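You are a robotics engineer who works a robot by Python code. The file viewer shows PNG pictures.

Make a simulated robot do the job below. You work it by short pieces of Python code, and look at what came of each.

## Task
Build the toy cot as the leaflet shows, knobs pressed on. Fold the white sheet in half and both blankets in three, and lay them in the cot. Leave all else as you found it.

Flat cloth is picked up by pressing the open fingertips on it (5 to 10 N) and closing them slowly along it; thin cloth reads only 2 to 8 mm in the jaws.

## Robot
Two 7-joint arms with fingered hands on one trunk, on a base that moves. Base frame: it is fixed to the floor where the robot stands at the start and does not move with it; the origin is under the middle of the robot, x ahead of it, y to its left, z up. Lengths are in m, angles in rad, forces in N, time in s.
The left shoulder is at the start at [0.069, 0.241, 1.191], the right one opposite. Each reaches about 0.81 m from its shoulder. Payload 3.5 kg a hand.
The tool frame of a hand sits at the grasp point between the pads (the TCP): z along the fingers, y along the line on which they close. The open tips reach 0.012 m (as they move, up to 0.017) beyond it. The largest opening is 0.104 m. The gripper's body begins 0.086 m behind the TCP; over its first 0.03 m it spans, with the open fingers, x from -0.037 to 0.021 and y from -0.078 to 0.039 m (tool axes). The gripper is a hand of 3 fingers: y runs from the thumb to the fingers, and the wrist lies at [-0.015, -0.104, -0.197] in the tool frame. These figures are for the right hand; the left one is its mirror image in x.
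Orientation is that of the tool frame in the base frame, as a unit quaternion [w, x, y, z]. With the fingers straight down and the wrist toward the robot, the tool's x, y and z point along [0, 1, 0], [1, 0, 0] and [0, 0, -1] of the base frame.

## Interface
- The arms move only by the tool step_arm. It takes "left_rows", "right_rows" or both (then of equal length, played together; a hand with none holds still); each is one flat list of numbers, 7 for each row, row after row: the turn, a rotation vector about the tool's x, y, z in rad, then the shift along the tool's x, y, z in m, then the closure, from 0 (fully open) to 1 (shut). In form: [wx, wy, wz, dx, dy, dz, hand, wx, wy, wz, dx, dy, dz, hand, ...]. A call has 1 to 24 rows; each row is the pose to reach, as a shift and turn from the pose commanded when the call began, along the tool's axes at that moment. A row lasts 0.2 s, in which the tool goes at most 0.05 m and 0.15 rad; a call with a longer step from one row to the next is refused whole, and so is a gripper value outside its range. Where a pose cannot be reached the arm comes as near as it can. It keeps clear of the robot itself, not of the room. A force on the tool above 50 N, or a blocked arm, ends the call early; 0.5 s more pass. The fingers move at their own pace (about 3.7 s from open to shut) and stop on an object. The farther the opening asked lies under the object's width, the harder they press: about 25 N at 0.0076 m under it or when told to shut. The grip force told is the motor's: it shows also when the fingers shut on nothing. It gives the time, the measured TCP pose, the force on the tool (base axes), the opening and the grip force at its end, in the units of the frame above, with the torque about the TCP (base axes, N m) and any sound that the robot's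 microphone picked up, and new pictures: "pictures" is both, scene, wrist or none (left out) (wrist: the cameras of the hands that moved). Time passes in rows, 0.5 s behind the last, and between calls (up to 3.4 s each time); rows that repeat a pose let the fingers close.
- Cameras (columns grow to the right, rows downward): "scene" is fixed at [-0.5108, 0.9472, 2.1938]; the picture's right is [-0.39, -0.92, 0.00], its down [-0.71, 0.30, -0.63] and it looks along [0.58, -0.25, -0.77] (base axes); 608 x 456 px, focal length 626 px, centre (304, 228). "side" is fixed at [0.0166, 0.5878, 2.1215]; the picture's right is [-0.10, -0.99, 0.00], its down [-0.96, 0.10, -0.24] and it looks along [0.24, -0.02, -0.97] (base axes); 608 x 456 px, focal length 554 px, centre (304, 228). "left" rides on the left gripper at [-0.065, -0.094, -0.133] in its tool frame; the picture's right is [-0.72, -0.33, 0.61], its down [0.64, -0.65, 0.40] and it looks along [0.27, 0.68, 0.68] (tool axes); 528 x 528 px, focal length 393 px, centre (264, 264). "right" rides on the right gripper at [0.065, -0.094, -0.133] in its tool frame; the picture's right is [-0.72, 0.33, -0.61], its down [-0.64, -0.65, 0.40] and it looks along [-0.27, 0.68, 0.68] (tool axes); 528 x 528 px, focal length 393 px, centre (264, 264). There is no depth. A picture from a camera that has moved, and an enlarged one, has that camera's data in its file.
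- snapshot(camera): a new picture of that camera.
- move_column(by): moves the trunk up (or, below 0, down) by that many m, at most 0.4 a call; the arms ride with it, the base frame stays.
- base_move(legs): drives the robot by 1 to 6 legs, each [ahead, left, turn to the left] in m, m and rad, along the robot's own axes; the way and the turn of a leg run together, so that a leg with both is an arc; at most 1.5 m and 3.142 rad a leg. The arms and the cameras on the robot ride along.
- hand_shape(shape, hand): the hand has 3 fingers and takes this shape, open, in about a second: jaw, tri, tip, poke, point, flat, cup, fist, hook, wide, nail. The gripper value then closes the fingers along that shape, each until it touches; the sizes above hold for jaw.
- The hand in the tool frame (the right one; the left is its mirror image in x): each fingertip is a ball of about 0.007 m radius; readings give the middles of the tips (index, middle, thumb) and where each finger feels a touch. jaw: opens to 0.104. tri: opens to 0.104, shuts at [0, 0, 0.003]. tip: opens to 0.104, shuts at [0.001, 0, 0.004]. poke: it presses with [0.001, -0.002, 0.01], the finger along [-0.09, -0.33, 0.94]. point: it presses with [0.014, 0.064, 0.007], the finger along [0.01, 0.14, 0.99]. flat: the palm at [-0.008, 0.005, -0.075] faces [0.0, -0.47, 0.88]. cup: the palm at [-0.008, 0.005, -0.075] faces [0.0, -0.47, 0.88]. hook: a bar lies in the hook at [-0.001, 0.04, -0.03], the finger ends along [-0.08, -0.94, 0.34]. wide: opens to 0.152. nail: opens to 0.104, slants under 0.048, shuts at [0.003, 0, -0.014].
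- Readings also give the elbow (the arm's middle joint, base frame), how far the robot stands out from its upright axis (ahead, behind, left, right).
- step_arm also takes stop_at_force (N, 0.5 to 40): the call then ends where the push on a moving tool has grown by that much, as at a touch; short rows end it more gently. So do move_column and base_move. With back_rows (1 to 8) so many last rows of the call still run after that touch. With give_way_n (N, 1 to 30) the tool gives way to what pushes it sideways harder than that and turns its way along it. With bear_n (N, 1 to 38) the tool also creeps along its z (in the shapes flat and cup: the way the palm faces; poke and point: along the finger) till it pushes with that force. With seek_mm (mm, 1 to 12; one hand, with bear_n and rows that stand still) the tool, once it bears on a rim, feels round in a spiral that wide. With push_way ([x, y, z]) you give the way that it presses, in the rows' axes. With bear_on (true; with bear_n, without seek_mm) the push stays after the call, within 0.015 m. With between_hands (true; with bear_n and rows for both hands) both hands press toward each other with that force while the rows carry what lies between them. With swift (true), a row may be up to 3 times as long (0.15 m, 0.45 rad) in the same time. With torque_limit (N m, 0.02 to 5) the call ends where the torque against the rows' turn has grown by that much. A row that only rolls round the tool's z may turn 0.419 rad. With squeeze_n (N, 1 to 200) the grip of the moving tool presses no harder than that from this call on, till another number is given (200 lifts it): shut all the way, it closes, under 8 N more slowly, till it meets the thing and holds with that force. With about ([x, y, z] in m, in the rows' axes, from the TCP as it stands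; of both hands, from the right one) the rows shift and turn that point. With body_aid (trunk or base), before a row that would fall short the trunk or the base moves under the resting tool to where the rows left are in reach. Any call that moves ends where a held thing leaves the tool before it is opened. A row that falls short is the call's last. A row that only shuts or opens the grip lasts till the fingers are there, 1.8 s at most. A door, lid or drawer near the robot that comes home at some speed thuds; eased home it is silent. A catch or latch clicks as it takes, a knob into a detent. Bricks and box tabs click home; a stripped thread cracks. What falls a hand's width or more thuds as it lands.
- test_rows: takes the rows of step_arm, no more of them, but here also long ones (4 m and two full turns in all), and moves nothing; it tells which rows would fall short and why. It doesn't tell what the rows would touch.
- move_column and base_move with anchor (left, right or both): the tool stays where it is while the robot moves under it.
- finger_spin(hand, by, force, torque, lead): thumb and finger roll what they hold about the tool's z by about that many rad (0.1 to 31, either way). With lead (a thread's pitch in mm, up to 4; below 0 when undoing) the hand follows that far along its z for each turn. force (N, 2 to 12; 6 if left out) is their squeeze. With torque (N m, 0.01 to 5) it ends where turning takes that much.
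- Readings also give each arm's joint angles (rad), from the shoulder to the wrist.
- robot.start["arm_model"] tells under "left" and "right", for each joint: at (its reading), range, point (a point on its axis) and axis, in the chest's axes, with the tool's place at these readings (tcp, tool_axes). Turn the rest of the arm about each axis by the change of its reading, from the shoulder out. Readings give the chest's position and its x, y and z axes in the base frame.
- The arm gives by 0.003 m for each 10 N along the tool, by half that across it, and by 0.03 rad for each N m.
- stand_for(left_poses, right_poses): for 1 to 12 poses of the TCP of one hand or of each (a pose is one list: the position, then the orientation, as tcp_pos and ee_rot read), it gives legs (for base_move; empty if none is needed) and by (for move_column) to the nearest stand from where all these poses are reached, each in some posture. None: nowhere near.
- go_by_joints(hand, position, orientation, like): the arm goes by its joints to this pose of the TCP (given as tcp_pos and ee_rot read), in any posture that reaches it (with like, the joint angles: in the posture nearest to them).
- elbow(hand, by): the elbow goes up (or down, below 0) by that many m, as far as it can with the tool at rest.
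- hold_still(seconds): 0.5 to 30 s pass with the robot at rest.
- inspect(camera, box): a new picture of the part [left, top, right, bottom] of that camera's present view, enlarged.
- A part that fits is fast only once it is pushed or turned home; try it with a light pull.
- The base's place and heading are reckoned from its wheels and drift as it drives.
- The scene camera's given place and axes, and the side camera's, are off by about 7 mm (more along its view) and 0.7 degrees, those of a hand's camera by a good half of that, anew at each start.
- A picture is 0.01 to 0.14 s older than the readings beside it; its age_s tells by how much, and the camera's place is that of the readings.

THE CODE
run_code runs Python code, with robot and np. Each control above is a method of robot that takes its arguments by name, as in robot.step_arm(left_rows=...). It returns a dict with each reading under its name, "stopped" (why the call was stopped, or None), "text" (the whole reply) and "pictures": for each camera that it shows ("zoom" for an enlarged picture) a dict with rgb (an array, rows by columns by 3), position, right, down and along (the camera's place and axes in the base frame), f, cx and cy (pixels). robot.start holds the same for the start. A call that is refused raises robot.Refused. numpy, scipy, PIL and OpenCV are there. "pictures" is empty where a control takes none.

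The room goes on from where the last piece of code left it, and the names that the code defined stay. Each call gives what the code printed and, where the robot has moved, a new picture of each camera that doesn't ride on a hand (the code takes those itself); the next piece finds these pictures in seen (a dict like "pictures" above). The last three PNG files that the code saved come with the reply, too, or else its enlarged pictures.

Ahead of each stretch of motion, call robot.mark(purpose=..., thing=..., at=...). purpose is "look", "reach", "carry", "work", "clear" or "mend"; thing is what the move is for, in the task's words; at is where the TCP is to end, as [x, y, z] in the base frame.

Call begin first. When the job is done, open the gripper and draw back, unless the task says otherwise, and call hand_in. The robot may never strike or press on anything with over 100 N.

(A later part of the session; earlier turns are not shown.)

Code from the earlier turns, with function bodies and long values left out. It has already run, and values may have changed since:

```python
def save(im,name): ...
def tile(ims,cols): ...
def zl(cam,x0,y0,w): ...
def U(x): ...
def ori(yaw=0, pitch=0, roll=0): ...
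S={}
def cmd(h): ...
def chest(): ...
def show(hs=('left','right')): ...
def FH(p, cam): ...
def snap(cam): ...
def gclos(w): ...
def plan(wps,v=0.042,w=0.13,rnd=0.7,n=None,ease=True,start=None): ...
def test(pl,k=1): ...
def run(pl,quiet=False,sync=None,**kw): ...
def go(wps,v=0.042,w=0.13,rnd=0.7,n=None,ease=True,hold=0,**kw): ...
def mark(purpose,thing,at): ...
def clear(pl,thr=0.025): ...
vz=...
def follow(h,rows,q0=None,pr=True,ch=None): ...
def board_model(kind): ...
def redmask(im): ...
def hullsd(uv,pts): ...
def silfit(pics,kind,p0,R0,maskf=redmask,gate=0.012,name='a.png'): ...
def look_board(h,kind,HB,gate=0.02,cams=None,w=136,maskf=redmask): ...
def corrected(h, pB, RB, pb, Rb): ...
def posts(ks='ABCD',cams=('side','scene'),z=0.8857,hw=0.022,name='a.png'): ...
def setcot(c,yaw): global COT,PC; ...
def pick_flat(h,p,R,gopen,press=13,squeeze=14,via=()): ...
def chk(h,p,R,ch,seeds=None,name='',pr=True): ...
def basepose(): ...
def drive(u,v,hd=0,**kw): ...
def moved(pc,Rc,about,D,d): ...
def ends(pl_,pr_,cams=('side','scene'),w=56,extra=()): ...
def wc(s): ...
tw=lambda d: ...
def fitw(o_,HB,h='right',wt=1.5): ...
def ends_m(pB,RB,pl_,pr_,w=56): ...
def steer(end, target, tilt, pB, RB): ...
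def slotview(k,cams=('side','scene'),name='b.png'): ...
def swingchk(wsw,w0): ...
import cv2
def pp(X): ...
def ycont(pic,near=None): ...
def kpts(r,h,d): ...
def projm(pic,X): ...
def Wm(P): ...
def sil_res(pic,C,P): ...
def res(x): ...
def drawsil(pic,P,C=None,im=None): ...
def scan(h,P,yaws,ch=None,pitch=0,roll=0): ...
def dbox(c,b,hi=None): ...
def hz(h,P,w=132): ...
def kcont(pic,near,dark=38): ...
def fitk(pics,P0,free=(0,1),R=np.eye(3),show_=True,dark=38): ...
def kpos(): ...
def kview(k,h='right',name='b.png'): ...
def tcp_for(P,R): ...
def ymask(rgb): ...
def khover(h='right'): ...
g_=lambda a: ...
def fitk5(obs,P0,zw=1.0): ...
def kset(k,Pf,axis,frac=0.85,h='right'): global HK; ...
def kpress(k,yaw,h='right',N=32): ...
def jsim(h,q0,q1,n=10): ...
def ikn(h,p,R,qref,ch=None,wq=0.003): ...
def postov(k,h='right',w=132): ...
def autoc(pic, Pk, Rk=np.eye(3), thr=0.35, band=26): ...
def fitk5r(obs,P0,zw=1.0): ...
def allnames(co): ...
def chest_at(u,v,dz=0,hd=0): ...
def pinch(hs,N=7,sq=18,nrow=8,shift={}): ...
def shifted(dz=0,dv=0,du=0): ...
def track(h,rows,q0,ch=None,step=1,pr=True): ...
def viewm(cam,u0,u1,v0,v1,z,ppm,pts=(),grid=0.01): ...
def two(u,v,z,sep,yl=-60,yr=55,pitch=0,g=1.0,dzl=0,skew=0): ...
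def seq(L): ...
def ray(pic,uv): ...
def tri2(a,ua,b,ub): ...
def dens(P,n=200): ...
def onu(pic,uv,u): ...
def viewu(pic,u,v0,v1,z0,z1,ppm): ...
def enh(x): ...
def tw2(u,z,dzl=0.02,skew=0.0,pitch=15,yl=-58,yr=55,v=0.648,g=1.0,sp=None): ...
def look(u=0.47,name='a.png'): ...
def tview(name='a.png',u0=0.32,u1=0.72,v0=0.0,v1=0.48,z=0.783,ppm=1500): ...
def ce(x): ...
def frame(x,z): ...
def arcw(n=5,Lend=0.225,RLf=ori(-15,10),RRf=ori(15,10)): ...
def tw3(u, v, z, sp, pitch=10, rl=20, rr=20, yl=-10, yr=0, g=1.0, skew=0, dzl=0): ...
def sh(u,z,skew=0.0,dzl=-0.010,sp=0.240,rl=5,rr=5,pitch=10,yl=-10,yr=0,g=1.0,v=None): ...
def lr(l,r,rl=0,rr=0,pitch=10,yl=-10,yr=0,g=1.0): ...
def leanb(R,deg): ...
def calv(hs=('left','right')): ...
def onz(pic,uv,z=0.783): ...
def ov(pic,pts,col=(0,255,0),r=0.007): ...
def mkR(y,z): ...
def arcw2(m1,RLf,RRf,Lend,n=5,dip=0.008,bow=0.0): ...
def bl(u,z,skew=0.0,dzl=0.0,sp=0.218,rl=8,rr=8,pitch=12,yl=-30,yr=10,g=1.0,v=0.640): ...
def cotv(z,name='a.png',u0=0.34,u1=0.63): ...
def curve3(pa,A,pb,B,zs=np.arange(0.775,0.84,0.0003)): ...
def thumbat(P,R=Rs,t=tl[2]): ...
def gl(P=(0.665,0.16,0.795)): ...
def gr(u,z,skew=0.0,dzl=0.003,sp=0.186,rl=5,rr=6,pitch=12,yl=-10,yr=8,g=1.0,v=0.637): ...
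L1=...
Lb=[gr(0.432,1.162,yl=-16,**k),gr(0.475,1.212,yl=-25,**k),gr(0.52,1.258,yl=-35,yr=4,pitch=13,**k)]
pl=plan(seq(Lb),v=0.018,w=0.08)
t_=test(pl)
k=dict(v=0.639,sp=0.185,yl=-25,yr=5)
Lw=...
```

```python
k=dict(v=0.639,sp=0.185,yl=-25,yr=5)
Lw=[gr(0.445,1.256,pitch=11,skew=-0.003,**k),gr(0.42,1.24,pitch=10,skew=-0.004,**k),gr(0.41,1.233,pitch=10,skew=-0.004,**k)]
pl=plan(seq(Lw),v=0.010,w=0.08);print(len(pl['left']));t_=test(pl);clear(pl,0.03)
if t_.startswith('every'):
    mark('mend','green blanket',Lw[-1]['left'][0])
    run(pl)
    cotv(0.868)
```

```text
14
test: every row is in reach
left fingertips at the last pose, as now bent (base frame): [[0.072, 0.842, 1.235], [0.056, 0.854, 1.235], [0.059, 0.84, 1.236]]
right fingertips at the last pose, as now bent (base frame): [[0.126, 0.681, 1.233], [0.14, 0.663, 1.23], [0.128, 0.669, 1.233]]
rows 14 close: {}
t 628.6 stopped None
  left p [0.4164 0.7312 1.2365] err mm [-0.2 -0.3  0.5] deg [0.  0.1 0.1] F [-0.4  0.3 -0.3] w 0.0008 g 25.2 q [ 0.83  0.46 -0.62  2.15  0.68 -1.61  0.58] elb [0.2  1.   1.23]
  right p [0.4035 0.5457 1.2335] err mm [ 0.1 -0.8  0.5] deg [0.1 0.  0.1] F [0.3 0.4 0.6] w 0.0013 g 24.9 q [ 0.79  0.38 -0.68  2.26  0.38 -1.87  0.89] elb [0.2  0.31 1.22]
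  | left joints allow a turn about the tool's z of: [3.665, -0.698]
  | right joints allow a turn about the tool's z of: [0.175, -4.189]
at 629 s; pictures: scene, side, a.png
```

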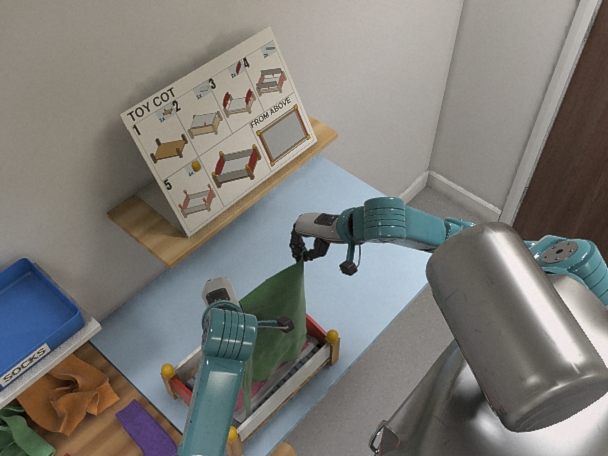

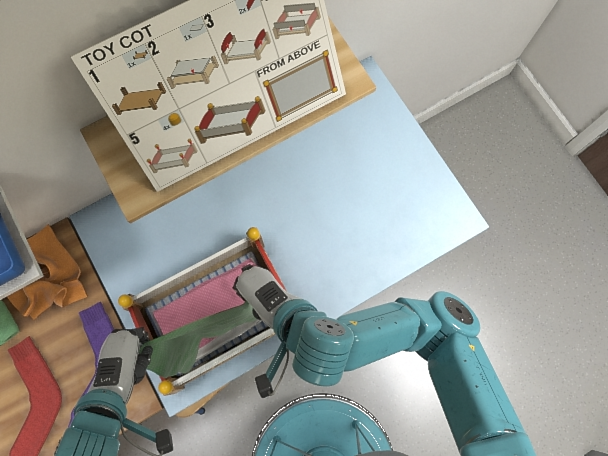

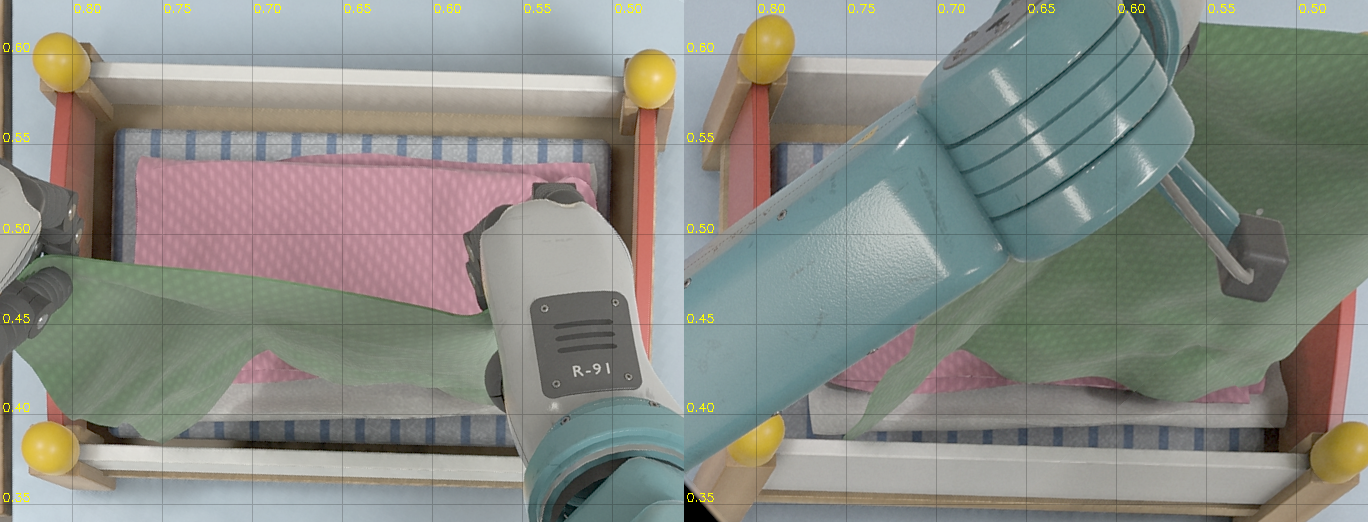

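```python
L1=[gr(0.413,1.222,pitch=10,skew=-0.004,**k),gr(0.452,1.212,pitch=9,skew=-0.003,**k),gr(0.487,1.187,pitch=8,skew=-0.001,**k),gr(0.517,1.152,pitch=7,**k),gr(0.538,1.114,pitch=6,**k)]
pl=plan(seq(L1),v=0.014,w=0.08);print(len(pl['left']));t_=test(pl);clear(pl,0.03)
if t_.startswith('every'):
    mark('work','green blanket',L1[-1]['left'][0])
    run(pl)
    cotv(0.86)
    pL_=FH(snap('left'),'left');pR_=FH(snap('right'),'right')
    save(np.hstack([g_(pL_['rgb']),g_(pR_['rgb'])]),'b.png')
```

```text
15
test: every row is in reach
left fingertips at the last pose, as now bent (base frame): [[0.185, 0.893, 1.116], [0.169, 0.905, 1.116], [0.172, 0.891, 1.117]]
right fingertips at the last pose, as now bent (base frame): [[0.246, 0.736, 1.114], [0.26, 0.718, 1.111], [0.248, 0.724, 1.114]]
rows 15 close: {}
t 634.4 stopped None
  left p [0.541  0.7312 1.1177] err mm [ 0.4 -0.3  0.7] deg [-0.2 -0.1 -0.2] F [-0.3 -0.6 -0.3] w 0.0008 g 24.8 q [ 0.86  0.31 -0.7   1.44  0.67 -1.17  0.24] elb [0.21 0.96 1.22]
  right p [0.5357 0.5465 1.1143] err mm [0.3 0.  0.3] deg [ 0.1 -0.3  0.2] F [-0.4  0.2  0.5] w 0.0013 g 25.2 q [ 0.8   0.3  -0.74  1.57  0.35 -1.3   0.7 ] elb [0.21 0.33 1.21]
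  | left joints allow a turn about the tool's z of: [1.222, -1.92]
  | right joints allow a turn about the tool's z of: [1.745, -1.745]
at 635 s; pictures: scene, side, a.png, b.png
```

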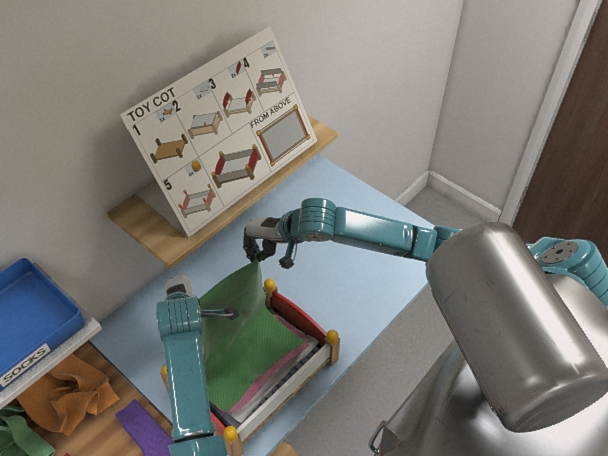

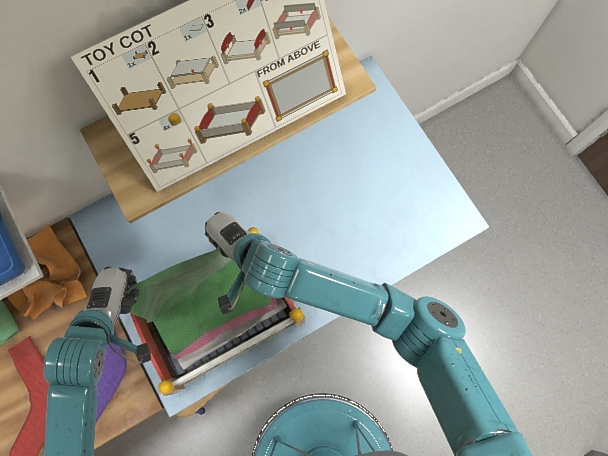

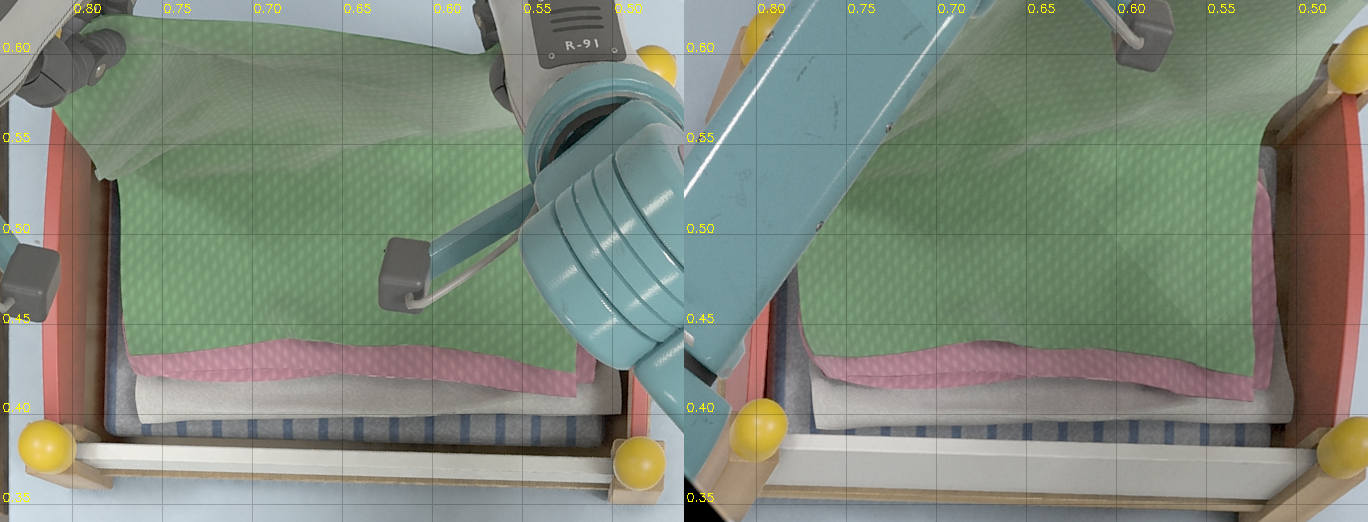

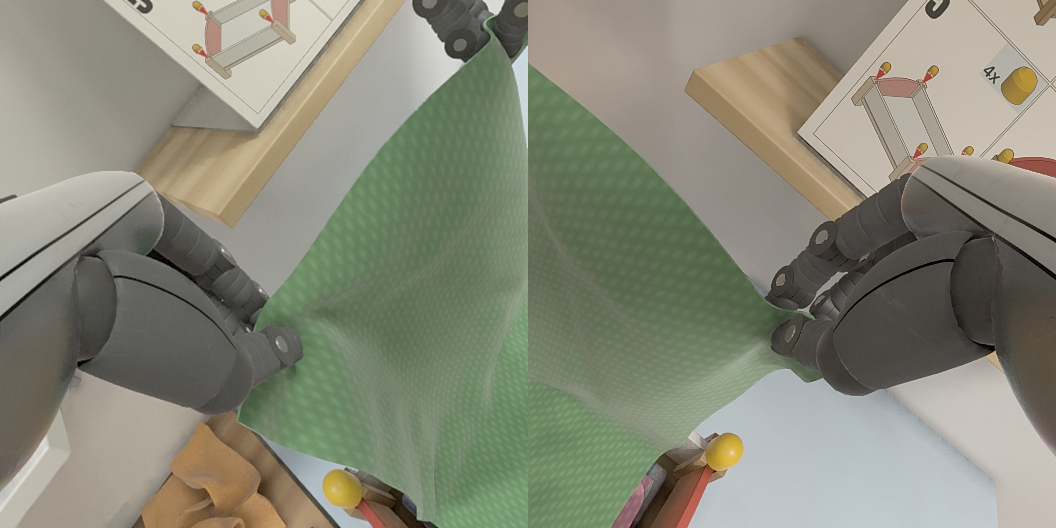

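```python
k=dict(v=0.638,sp=0.185,yl=-25,yr=5)
L2=[gr(0.505,1.094,pitch=7,**k),gr(0.469,1.058,pitch=8,**k),gr(0.441,1.022,pitch=8,**k),gr(0.423,0.996,pitch=8,**k)]
pl=plan(seq(L2),v=0.014,w=0.08);print(len(pl['left']));t_=test(pl);clear(pl,0.03)
if t_.startswith('every'):
    mark('work','green blanket',L2[-1]['left'][0])
    run(pl)
    cotv(0.865)
    pL_=FH(snap('left'),'left');pR_=FH(snap('right'),'right')
    save(np.hstack([g_(pL_['rgb']),g_(pR_['rgb'])]),'b.png')
```

```text
14
test: every row is in reach
left fingertips at the last pose, as now bent (base frame): [[0.081, 0.845, 0.998], [0.064, 0.857, 0.998], [0.067, 0.843, 0.999]]
right fingertips at the last pose, as now bent (base frame): [[0.142, 0.687, 0.996], [0.156, 0.669, 0.993], [0.144, 0.675, 0.996]]
rows 14 close: {}
t 638.8 stopped None
  left p [0.4256 0.73   1.0004] err mm [ 0.  -0.5  1.4] deg [-0.4  0.1 -0.3] F [-0.1 -0.9 -0.5] w 0.0008 g 25.1 q [ 0.42  0.46 -0.76  1.77  0.4  -0.97  0.42] elb [0.11 1.   1.16]
  right p [0.4207 0.5445 0.9968] err mm [ 0.3 -1.   0.8] deg [-0.2  0.1 -0.1] F [0.5 0.8 0.6] w 0.0013 g 24.9 q [ 0.39  0.44 -0.83  1.85  0.04 -1.15  0.92] elb [0.11 0.29 1.15]
  | left joints allow a turn about the tool's z of: [3.142, -1.396]
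  | right joints allow a turn about the tool's z of: [1.396, -3.665]
at 639 s; pictures: scene, side, a.png, b.png
```

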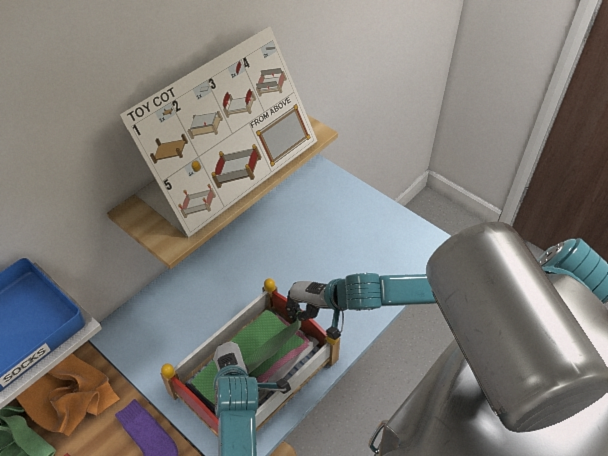

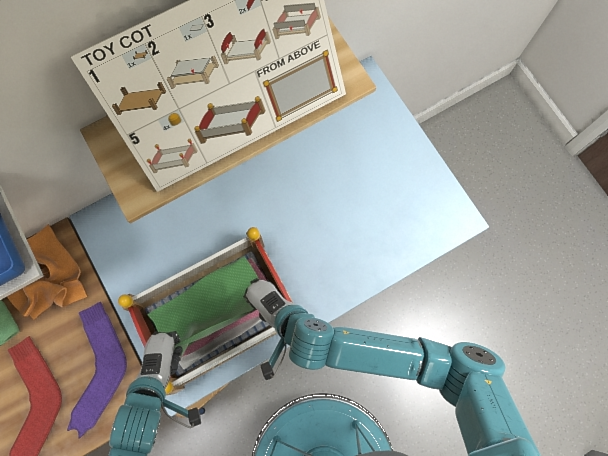

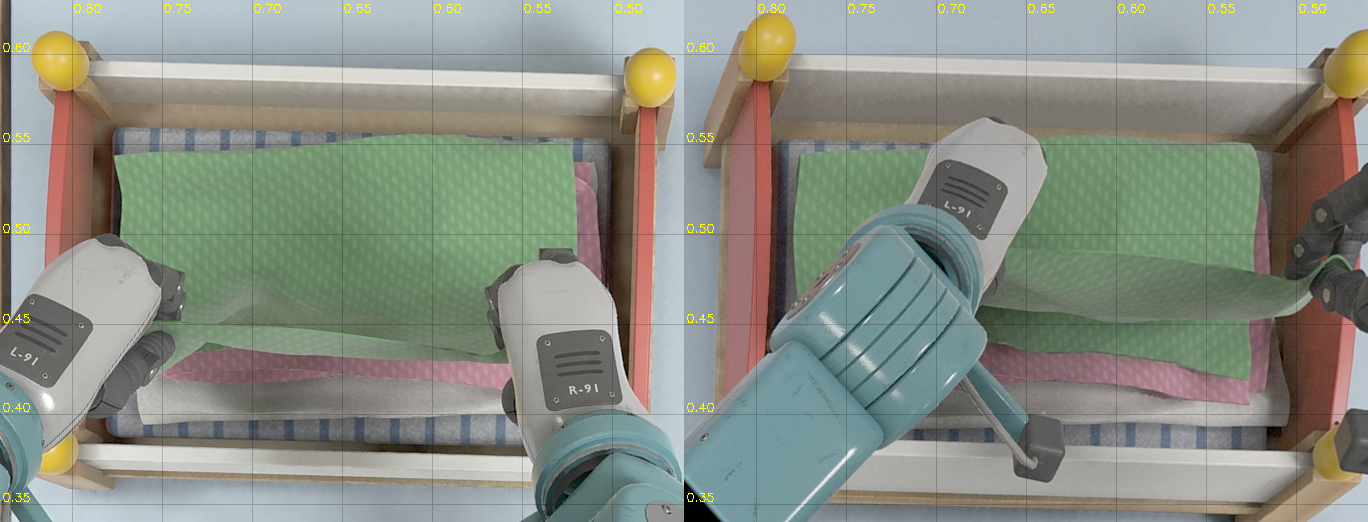

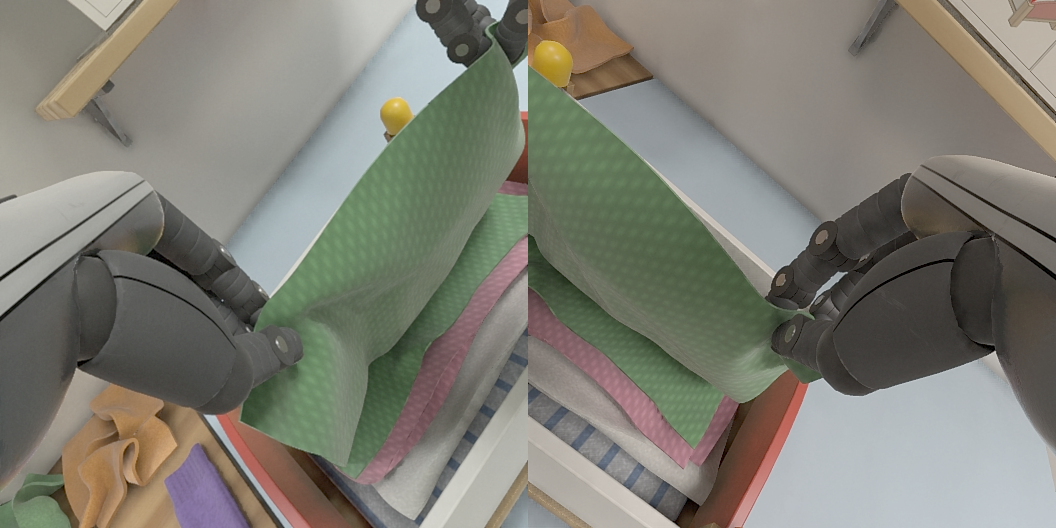

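```python
k=dict(v=0.638,sp=0.185,yr=5)
L3=[gr(0.444,0.974,pitch=6,yl=-24,**k),gr(0.481,0.942,pitch=4,yl=-22,dzl=0.002,**k),gr(0.51,0.913,pitch=2,yl=-20,dzl=0.001,**k),gr(0.527,0.895,pitch=1,yl=-18,dzl=0,**k)]
pl=plan(seq(L3),v=0.013,w=0.08);print(len(pl['left']));t_=test(pl);clear(pl,0.03)
if t_.startswith('every'):
    mark('work','green blanket',L3[-1]['left'][0])
    run(pl)
    cotv(0.872)
    pL_=FH(snap('left'),'left');pR_=FH(snap('right'),'right')
    save(np.hstack([g_(pL_['rgb']),g_(pR_['rgb'])]),'b.png')
```

```text
13
test: every row is in reach
left fingertips at the last pose, as now bent (base frame): [[0.175, 0.889, 0.893], [0.158, 0.899, 0.895], [0.163, 0.885, 0.896]]
right fingertips at the last pose, as now bent (base frame): [[0.237, 0.73, 0.894], [0.25, 0.712, 0.891], [0.239, 0.718, 0.895]]
rows 13 close: {('left', 'railF'): (0.0286, 'tip', 12)}
t 641.9 stopped None
  left p [0.5297 0.73   0.8961] err mm [ 0.1 -0.5  1.1] deg [-0.2  0.1  0. ] F [-0.1 -0.6 -0.3] w 0.0008 g 24.8 q [ 0.73  0.1  -0.8   0.76  0.56 -0.62  0.16] elb [0.19 0.89 1.19]
  right p [0.5249 0.5445 0.8952] err mm [ 0.5 -1.   0.2] deg [-0.2 -0.1  0. ] F [0.  0.5 0.6] w 0.0013 g 25.0 q [ 0.68  0.15 -0.86  0.91  0.27 -0.71  0.67] elb [0.19 0.38 1.18]
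  | left joints allow a turn about the tool's z of: [0.175, -0.873]
  | right joints allow a turn about the tool's z of: [0.873, -0.349]
at 642 s; pictures: scene, side, a.png, b.png
```

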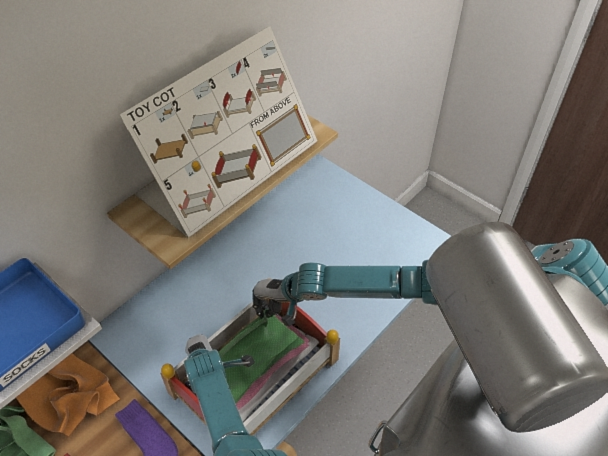

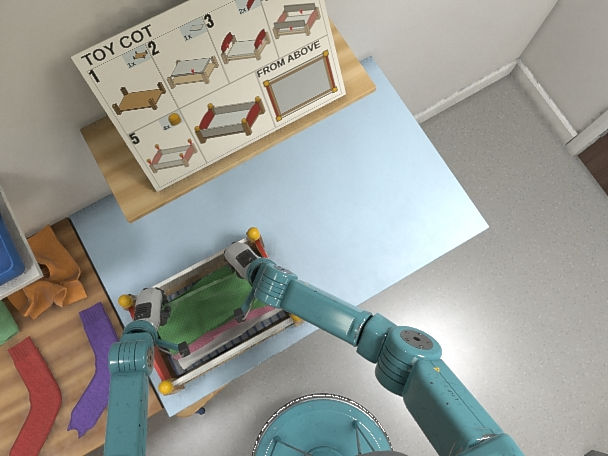

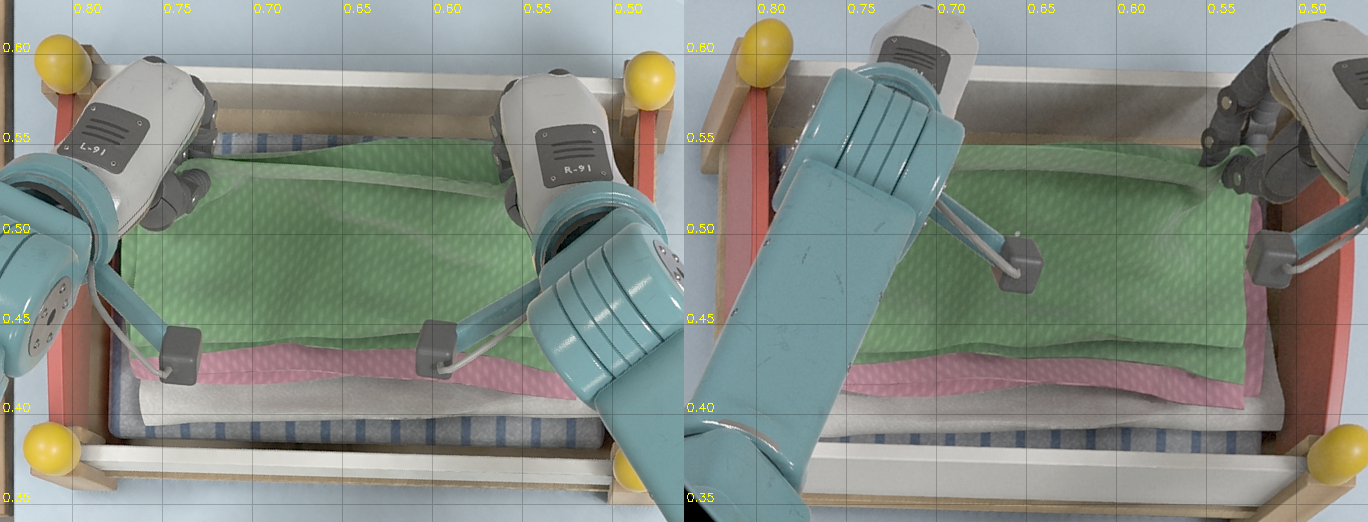

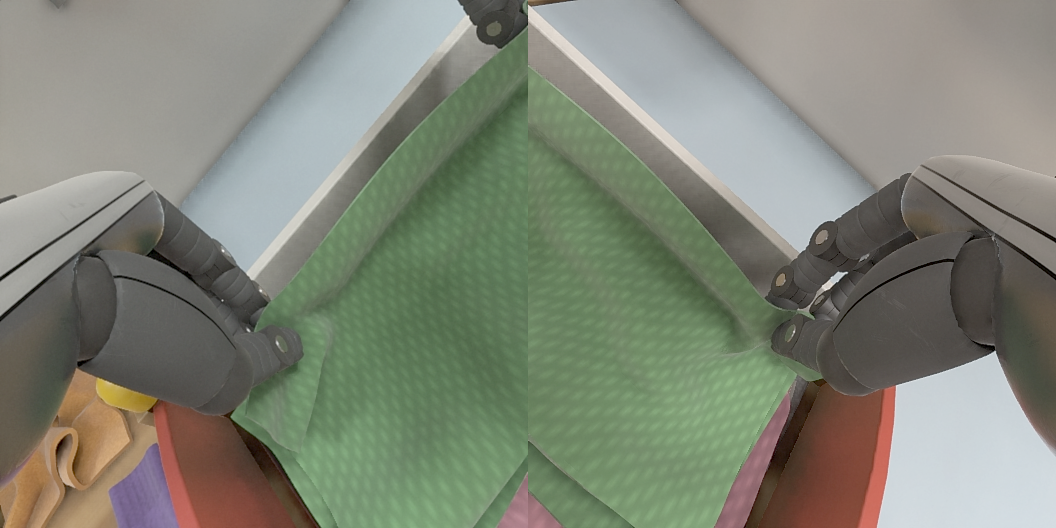

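```python
go_=gclos(0.028)
pL,RL=cmd('left')[:2];pR,RR=cmd('right')[:2]
dd=np.array([-0.002,0,0.0])
rows={'left':[(pL+dd,RL,go_)]*5,'right':[(pR+dd,RR,go_)]*5}
for i in range(1,5):
    s_=i/4
    rows['left'].append((pL+dd+[0.006*s_,0,0.055*s_],RL,go_));rows['right'].append((pR+dd+[0.006*s_,0,0.055*s_],RR,go_))
t_=test(rows);clear(rows,0.02)
if t_.startswith('every'):
    mark('clear','green blanket',rows['left'][-1][0])
    run(rows)
    cotv(0.872)
    pL_=FH(snap('left'),'left');pR_=FH(snap('right'),'right')
    save(np.hstack([g_(pL_['rgb']),g_(pR_['rgb'])]),'b.png')
```

```text
test: every row is in reach
left fingertips at the last pose, as now bent (base frame): [[0.179, 0.89, 0.948], [0.162, 0.9, 0.95], [0.167, 0.887, 0.951]]
right fingertips at the last pose, as now bent (base frame): [[0.24, 0.732, 0.949], [0.254, 0.714, 0.946], [0.242, 0.72, 0.95]]
rows 9 close: {('left', 'railF'): (0.0179, 'tip', 0)}
t 644.3 stopped None
  left p [0.5338 0.7305 0.951 ] err mm [0.2 0.  1. ] deg [-0.2  0.1  0. ] F [-0.4 -0.1 -0.6] w 0.0292 g 0.1 q [ 0.73  0.18 -0.78  1.02  0.52 -0.83  0.25] elb [0.19 0.92 1.19]
  right p [0.529  0.5447 0.9506] err mm [ 0.6 -0.8  0.6] deg [-0.2 -0.1  0. ] F [-0.3  0.6 -0.7] w 0.0284 g 0.0 q [ 0.7   0.23 -0.86  1.14  0.31 -0.9   0.7 ] elb [0.19 0.35 1.19]
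  | left joints allow a turn about the tool's z of: [0.698, -1.222]
  | right joints allow a turn about the tool's z of: [1.222, -1.047]
at 644 s; pictures: scene, side, a.png, b.png
```

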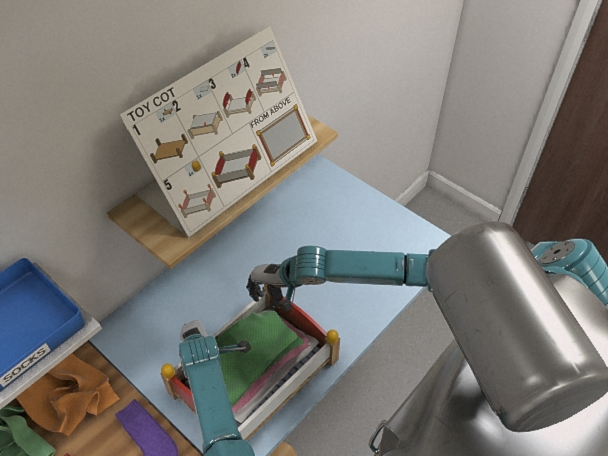

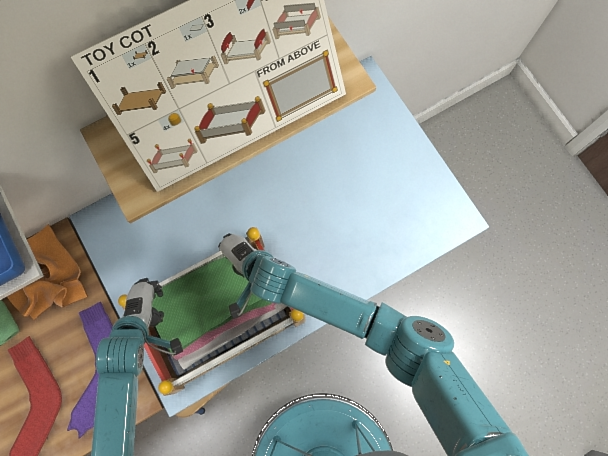

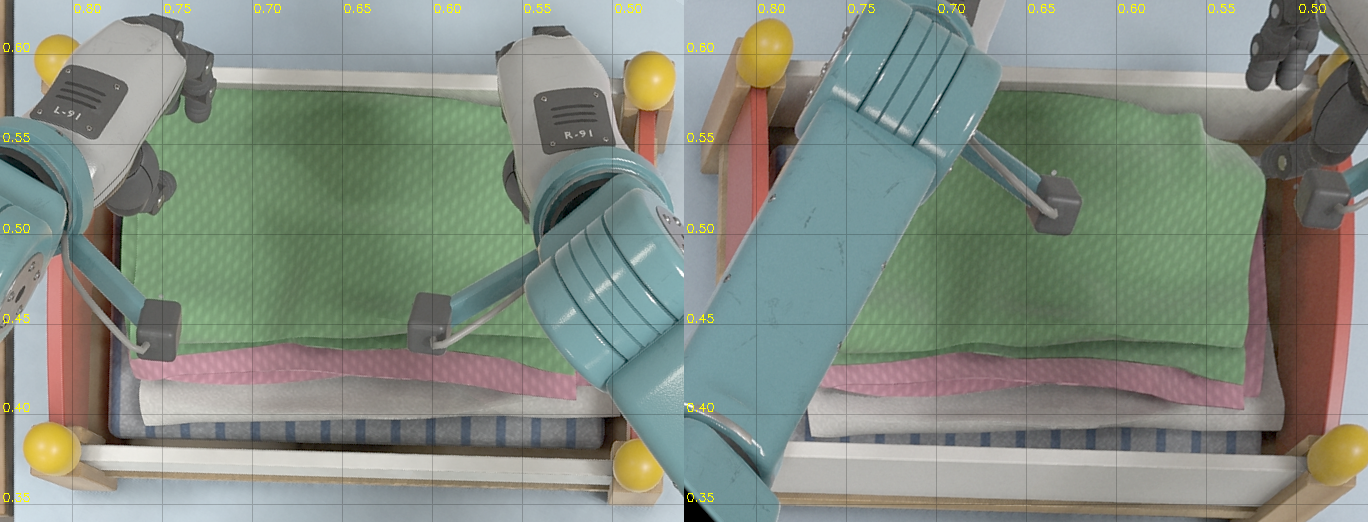

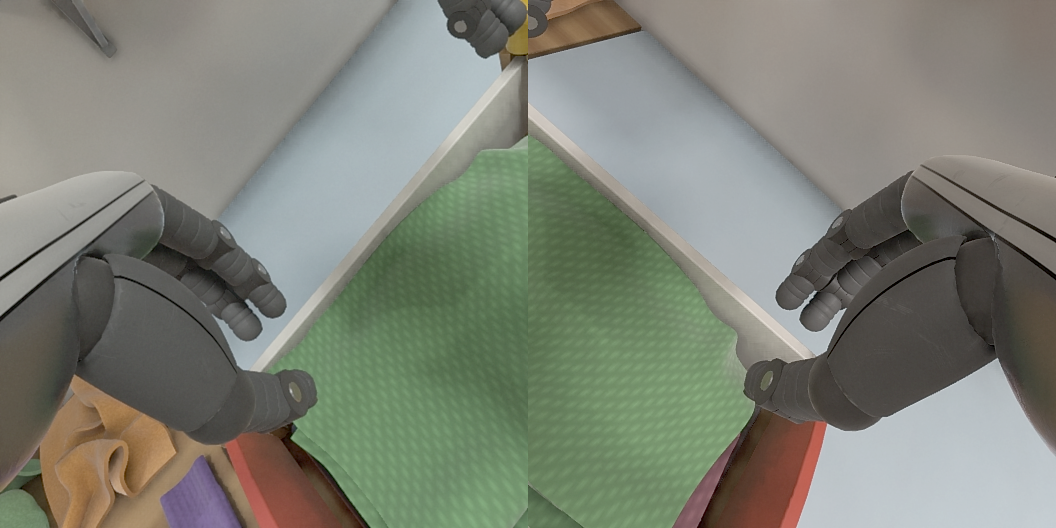

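```python
P=(0.555,0.535,0.875)
b2=vz('scene',P,60);c2=hz('right',P,220);d2=hz('left',P,110);d3=hz('left',(0.56,0.76,0.875),200)
save(tile([g_(b2['rgb']),g_(c2['rgb']),g_(d2['rgb']),g_(d3['rgb'])],2),'a.png')
```

```text
at 644 s; pictures: a.png
```

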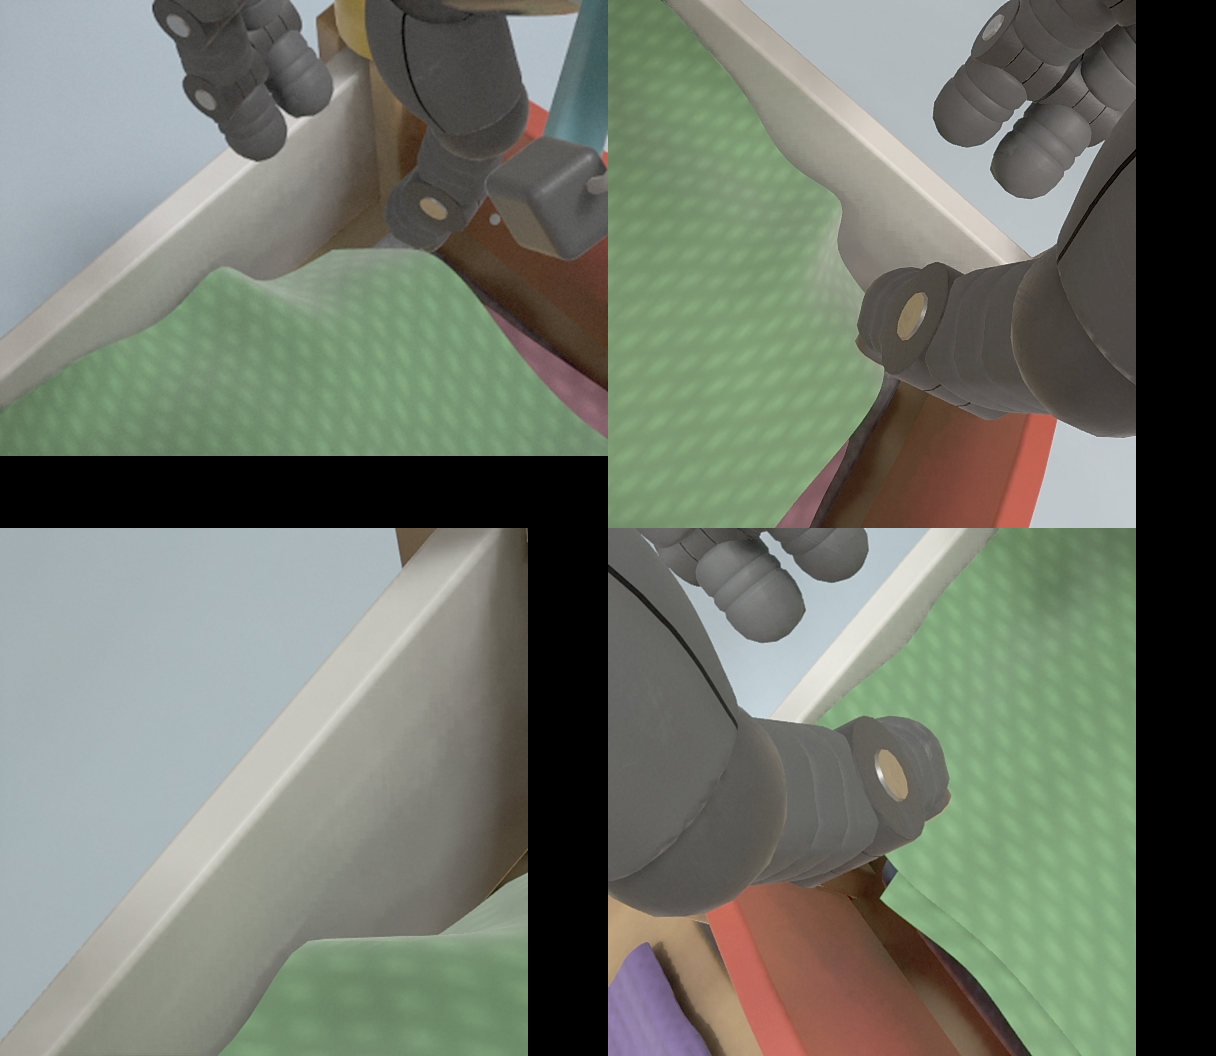

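```python
def patch(pic,P,hw=0.012,n=25):
    uu,vv=np.meshgrid(np.linspace(-hw,hw,n),np.linspace(-hw,hw,n))
    X=np.c_[P[0]+uu.ravel(),P[1]+vv.ravel(),np.full(n*n,P[2])]
    q,_=projm(pic,Wm(X))
    if q.min()<1 or q[:,0].max()>pic['rgb'].shape[1]-1 or q[:,1].max()>pic['rgb'].shape[0]-1: return None
    g=cv2.GaussianBlur(pic['rgb'].astype(np.float32).mean(2),(0,0),1.0)
    im=cv2.remap(g,(q[:,0]-.5).reshape(n,n).astype(np.float32),(q[:,1]-.5).reshape(n,n).astype(np.float32),cv2.INTER_LINEAR)
    im=im-cv2.GaussianBlur(im,(0,0),4);return im/(np.linalg.norm(im)+1e-6)
def height(pa,pb,u,v,zs=np.arange(0.85,0.895,0.0005)):
    sc=[]
    for z in zs:
        A_=patch(pa,(u,v,z));B_=patch(pb,(u,v,z))
        sc.append(-1 if A_ is None or B_ is None else float((A_*B_).sum()))
    sc=np.array(sc);i=sc.argmax();return round(zs[i],4),round(sc[i],2)
for v_ in (0.56,0.59,0.62,0.65,0.68,0.71,0.74):
    pa=vz('side',(0.5,v_,0.87),100);pb=vz('scene',(0.5,v_,0.87),100)
    pc=FH(zl('right' if v_<0.645 else 'left',0,0,528),'right' if v_<0.645 else 'left')
    print(v_,[height(pa,pb,u_,v_) for u_ in (0.46,0.48,0.5,0.52,0.545)],[height(pa,pc,u_,v_) for u_ in (0.48,0.5,0.52,0.545)])
```

```text
0.56 [(np.float64(0.8575), np.float64(0.41)), (np.float64(0.852), np.float64(0.34)), (np.float64(0.8545), np.float64(0.41)), (np.float64(0.8645), np.float64(0.19)), (np.float64(0.861), np.float64(0.21))] [(np.float64(0.85), np.float64(0.37)), (np.float64(0.8515), np.float64(0.43)), (np.float64(0.871), np.float64(0.19)), (np.float64(0.863), np.float64(0.21))]
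0.59 [(np.float64(0.874), np.float64(0.09)), (np.float64(0.8635), np.float64(0.57)), (np.float64(0.86), np.float64(0.58)), (np.float64(0.862), np.float64(0.95)), (np.float64(0.8605), np.float64(0.75))] [(np.float64(0.8665), np.float64(0.65)), (np.float64(0.866), np.float64(0.83)), (np.float64(0.8675), np.float64(0.92)), (np.float64(0.863), np.float64(0.86))]
0.62 [(np.float64(0.8605), np.float64(0.3)), (np.float64(0.8615), np.float64(0.62)), (np.float64(0.85), np.float64(0.42)), (np.float64(0.885), np.float64(0.18)), (np.float64(0.8715), np.float64(0.62))] [(np.float64(0.85), np.int64(-1)), (np.float64(0.85), np.int64(-1)), (np.float64(0.8655), np.float64(0.91)), (np.float64(0.8645), np.float64(0.92))]
0.65 [(np.float64(0.858), np.float64(0.71)), (np.float64(0.85), np.float64(0.69)), (np.float64(0.85), np.float64(0.65)), (np.float64(0.888), np.float64(0.18)), (np.float64(0.8605), np.float64(0.16))] [(np.float64(0.85), np.int64(-1)), (np.float64(0.85), np.int64(-1)), (np.float64(0.893), np.float64(0.13)), (np.float64(0.85), np.float64(-0.04))]
0.68 [(np.float64(0.8575), np.float64(0.57)), (np.float64(0.85), np.float64(0.65)), (np.float64(0.85), np.float64(0.73)), (np.float64(0.8515), np.float64(0.59)), (np.float64(0.862), np.float64(0.19))] [(np.float64(0.85), np.int64(-1)), (np.float64(0.8795), np.float64(0.22)), (np.float64(0.85), np.float64(-0.03)), (np.float64(0.885), np.float64(0.4))]
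0.71 [(np.float64(0.856), np.float64(0.65)), (np.float64(0.8925), np.float64(0.83)), (np.float64(0.85), np.float64(0.29)), (np.float64(0.8765), np.float64(0.14)), (np.float64(0.85), np.float64(0.06))] [(np.float64(0.895), np.float64(0.09)), (np.float64(0.8895), np.float64(0.21)), (np.float64(0.8885), np.float64(0.61)), (np.float64(0.8865), np.float64(0.26))]
0.74 [(np.float64(0.859), np.float64(0.12)), (np.float64(0.884), np.float64(0.17)), (np.float64(0.8745), np.float64(0.11)), (np.float64(0.867), np.float64(0.06)), (np.float64(0.859), np.float64(0.14))] [(np.float64(0.886), np.float64(0.32)), (np.float64(0.8685), np.float64(0.51)), (np.float64(0.8655), np.float64(0.31)), (np.float64(0.873), np.float64(0.15))]
at 644 s; pictures: 2497_zoom.png, 2499_zoom.png, 2500_zoom.png
```

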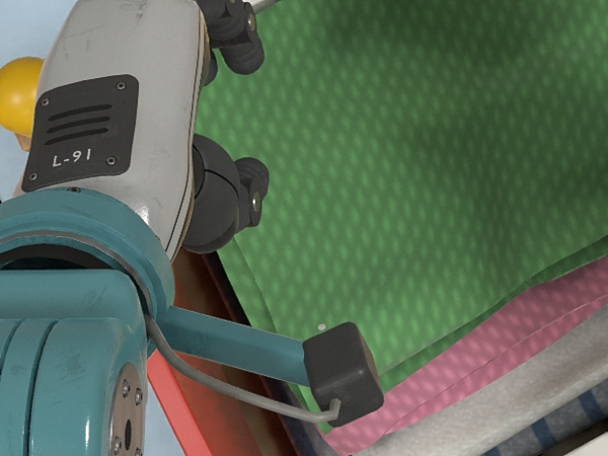

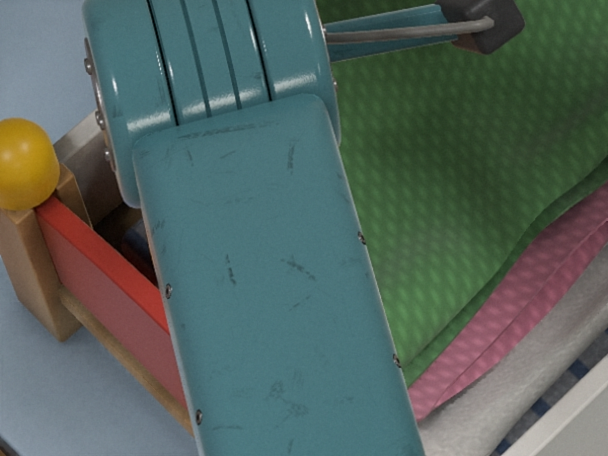

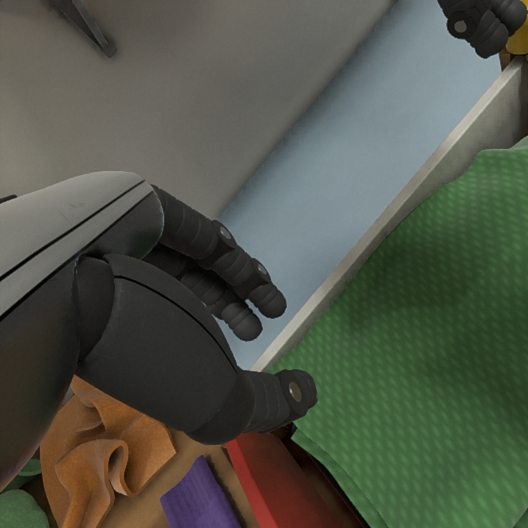

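```python
zs=np.arange(0.84,0.885,0.0005)
pa1=vz('side',(0.5,0.69,0.86),100);pb1=vz('scene',(0.49,0.66,0.86),100);pl1=FH(zl('left',264,200,264),'left');pl2=FH(zl('left',264,264,264),'left')
pa2=vz('side',(0.5,0.59,0.86),100);pb2=vz('scene',(0.5,0.57,0.86),100);pr1=FH(zl('right',0,264,264),'right');pr2=FH(zl('right',0,150,264),'right')
f2=lambda t:f'{t[0]:.3f}({t[1]:.2f})'
for v_ in (0.73,0.71,0.69,0.67,0.65):
    print(v_,'S',*[f2(height(pa1,pb1,u_,v_,zs)) for u_ in (0.46,0.48,0.5,0.52)],'| L',*[f2(max(height(pa1,pl1,u_,v_,zs),height(pa1,pl2,u_,v_,zs),key=lambda t:t[1])) for u_ in (0.48,0.5,0.52,0.54,0.56)])
for v_ in (0.63,0.61,0.59,0.57):
    print(v_,'S',*[f2(height(pa2,pb2,u_,v_,zs)) for u_ in (0.46,0.48,0.5,0.52)],'| R',*[f2(max(height(pa2,pr1,u_,v_,zs),height(pa2,pr2,u_,v_,zs),key=lambda t:t[1])) for u_ in (0.48,0.5,0.52,0.54,0.56)])
for v_ in (0.57,0.55,0.535):
    print(v_,'scene-R',*[f2(max(height(pb2,pr1,u_,v_,zs),height(pb2,pr2,u_,v_,zs),key=lambda t:t[1])) for u_ in (0.46,0.48,0.5,0.52,0.54)])
save(tile([g_(pl2['rgb']),g_(pr1['rgb'])],2),'a.png')
```

```text
0.73 S 0.859(0.29) 0.883(0.18) 0.849(0.13) 0.869(0.18) | L 0.843(-0.03) 0.885(0.18) 0.867(0.31) 0.875(0.36) 0.849(0.31)
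0.71 S 0.856(0.64) 0.849(0.67) 0.849(0.34) 0.876(0.16) | L 0.843(0.02) 0.885(0.12) 0.885(0.51) 0.885(0.24) 0.873(0.35)
0.69 S 0.852(0.69) 0.848(0.82) 0.848(0.96) 0.853(0.38) | L 0.866(0.27) 0.843(0.24) 0.849(0.11) 0.885(0.56) 0.884(0.70)
0.67 S 0.859(0.79) 0.852(0.64) 0.849(0.88) 0.851(0.51) | L 0.840(-1.00) 0.877(0.32) 0.849(-0.15) 0.882(0.15) 0.881(0.57)
0.65 S 0.858(0.72) 0.850(0.67) 0.848(0.86) 0.848(0.22) | L 0.840(-1.00) 0.840(-1.00) 0.843(0.02) 0.845(0.25) 0.849(0.01)
0.63 S 0.859(0.61) 0.849(0.82) 0.848(0.39) 0.885(0.10) | R 0.840(-1.00) 0.840(-1.00) 0.865(0.85) 0.865(0.95) 0.864(0.90)
0.61 S 0.847(0.37) 0.875(0.65) 0.850(0.57) 0.874(0.54) | R 0.840(-1.00) 0.860(0.88) 0.867(0.95) 0.865(0.95) 0.862(0.94)
0.59 S 0.874(0.10) 0.864(0.56) 0.861(0.58) 0.862(0.95) | R 0.867(0.64) 0.867(0.83) 0.868(0.93) 0.865(0.91) 0.861(0.92)
0.57 S 0.859(0.26) 0.864(0.38) 0.858(0.69) 0.863(0.41) | R 0.852(0.39) 0.857(0.67) 0.866(0.39) 0.865(0.30) 0.860(0.49)
0.57 scene-R 0.858(0.56) 0.852(0.71) 0.860(0.67) 0.864(0.79) 0.864(0.74)
0.55 scene-R 0.840(-1.00) 0.853(0.73) 0.857(0.75) 0.864(0.77) 0.866(0.77)
0.535 scene-R 0.840(-1.00) 0.854(0.74) 0.856(0.79) 0.865(0.83) 0.884(0.31)
at 644 s; pictures: a.png
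```

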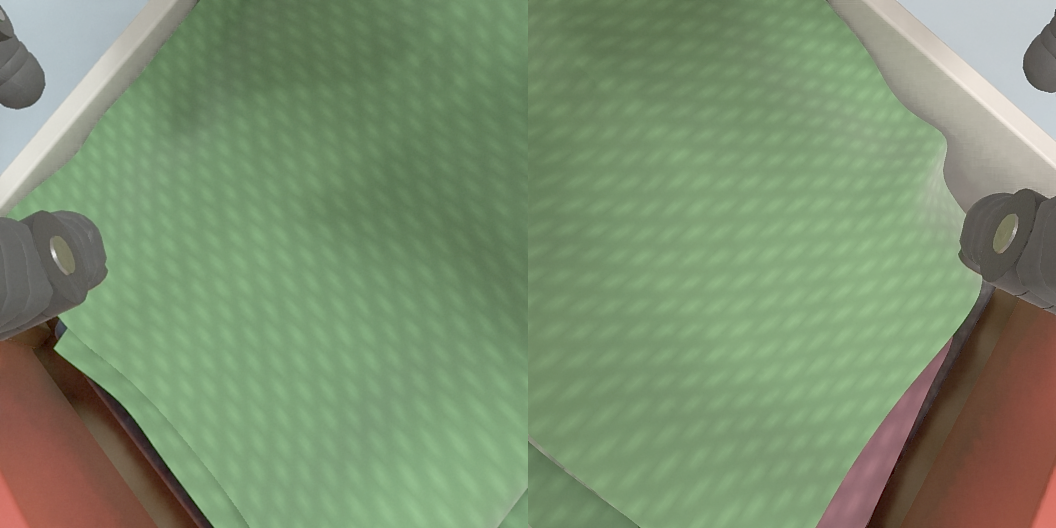

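```python
import inspect as _i
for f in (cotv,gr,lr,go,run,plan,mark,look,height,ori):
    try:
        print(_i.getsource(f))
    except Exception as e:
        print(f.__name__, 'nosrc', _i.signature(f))
show()
```

```text
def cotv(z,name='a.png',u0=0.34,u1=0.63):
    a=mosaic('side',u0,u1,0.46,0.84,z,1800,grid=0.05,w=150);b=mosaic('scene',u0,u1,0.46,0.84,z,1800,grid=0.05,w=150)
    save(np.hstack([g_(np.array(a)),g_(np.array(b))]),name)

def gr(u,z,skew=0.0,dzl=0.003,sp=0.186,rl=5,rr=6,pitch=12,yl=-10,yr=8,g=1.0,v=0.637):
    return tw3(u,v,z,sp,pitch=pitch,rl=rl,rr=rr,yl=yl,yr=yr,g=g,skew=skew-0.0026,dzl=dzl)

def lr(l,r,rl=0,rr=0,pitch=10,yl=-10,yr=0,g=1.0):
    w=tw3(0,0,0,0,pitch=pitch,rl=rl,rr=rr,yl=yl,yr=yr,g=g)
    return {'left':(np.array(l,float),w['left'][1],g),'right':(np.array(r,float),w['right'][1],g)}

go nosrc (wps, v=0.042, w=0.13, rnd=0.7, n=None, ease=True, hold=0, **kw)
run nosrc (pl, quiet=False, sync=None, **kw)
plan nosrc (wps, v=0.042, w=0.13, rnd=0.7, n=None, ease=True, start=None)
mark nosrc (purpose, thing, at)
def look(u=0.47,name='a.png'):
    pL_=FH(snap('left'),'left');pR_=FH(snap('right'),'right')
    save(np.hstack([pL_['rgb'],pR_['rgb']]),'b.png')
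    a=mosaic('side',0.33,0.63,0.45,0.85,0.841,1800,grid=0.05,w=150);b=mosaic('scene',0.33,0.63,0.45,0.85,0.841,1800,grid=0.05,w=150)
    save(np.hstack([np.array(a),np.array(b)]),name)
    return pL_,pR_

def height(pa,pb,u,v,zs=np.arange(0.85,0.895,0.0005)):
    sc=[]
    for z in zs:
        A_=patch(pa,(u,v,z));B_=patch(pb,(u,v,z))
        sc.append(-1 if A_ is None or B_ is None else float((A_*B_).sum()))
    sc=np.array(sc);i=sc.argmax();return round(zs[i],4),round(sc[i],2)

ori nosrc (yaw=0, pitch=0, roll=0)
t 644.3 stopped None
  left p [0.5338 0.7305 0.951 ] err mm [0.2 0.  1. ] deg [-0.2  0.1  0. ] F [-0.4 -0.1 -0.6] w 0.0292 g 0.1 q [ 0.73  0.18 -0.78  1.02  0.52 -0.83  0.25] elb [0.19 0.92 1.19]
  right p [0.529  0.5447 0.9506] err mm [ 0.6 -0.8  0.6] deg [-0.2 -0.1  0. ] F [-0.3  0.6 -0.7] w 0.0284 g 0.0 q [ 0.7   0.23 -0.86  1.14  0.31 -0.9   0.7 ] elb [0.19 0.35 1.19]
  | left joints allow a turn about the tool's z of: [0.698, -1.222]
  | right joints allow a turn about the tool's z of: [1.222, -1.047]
at 644 s; pictures: none, as the robot has not moved
```

```python
pL_,pR_=look()
cotv(0.86,'a.png')
r=robot.inspect(camera='scene',box=[190,110,330,215]) 
print(r['pictures'].keys())
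s=robot.snapshot(camera='side');s2=robot.snapshot(camera='scene')
save(np.hstack([s['pictures']['side']['rgb'],s2['pictures']['scene']['rgb']]),'c.png')
```

```text
dict_keys(['zoom'])
at 644 s; pictures: b.png, a.png, c.png
```

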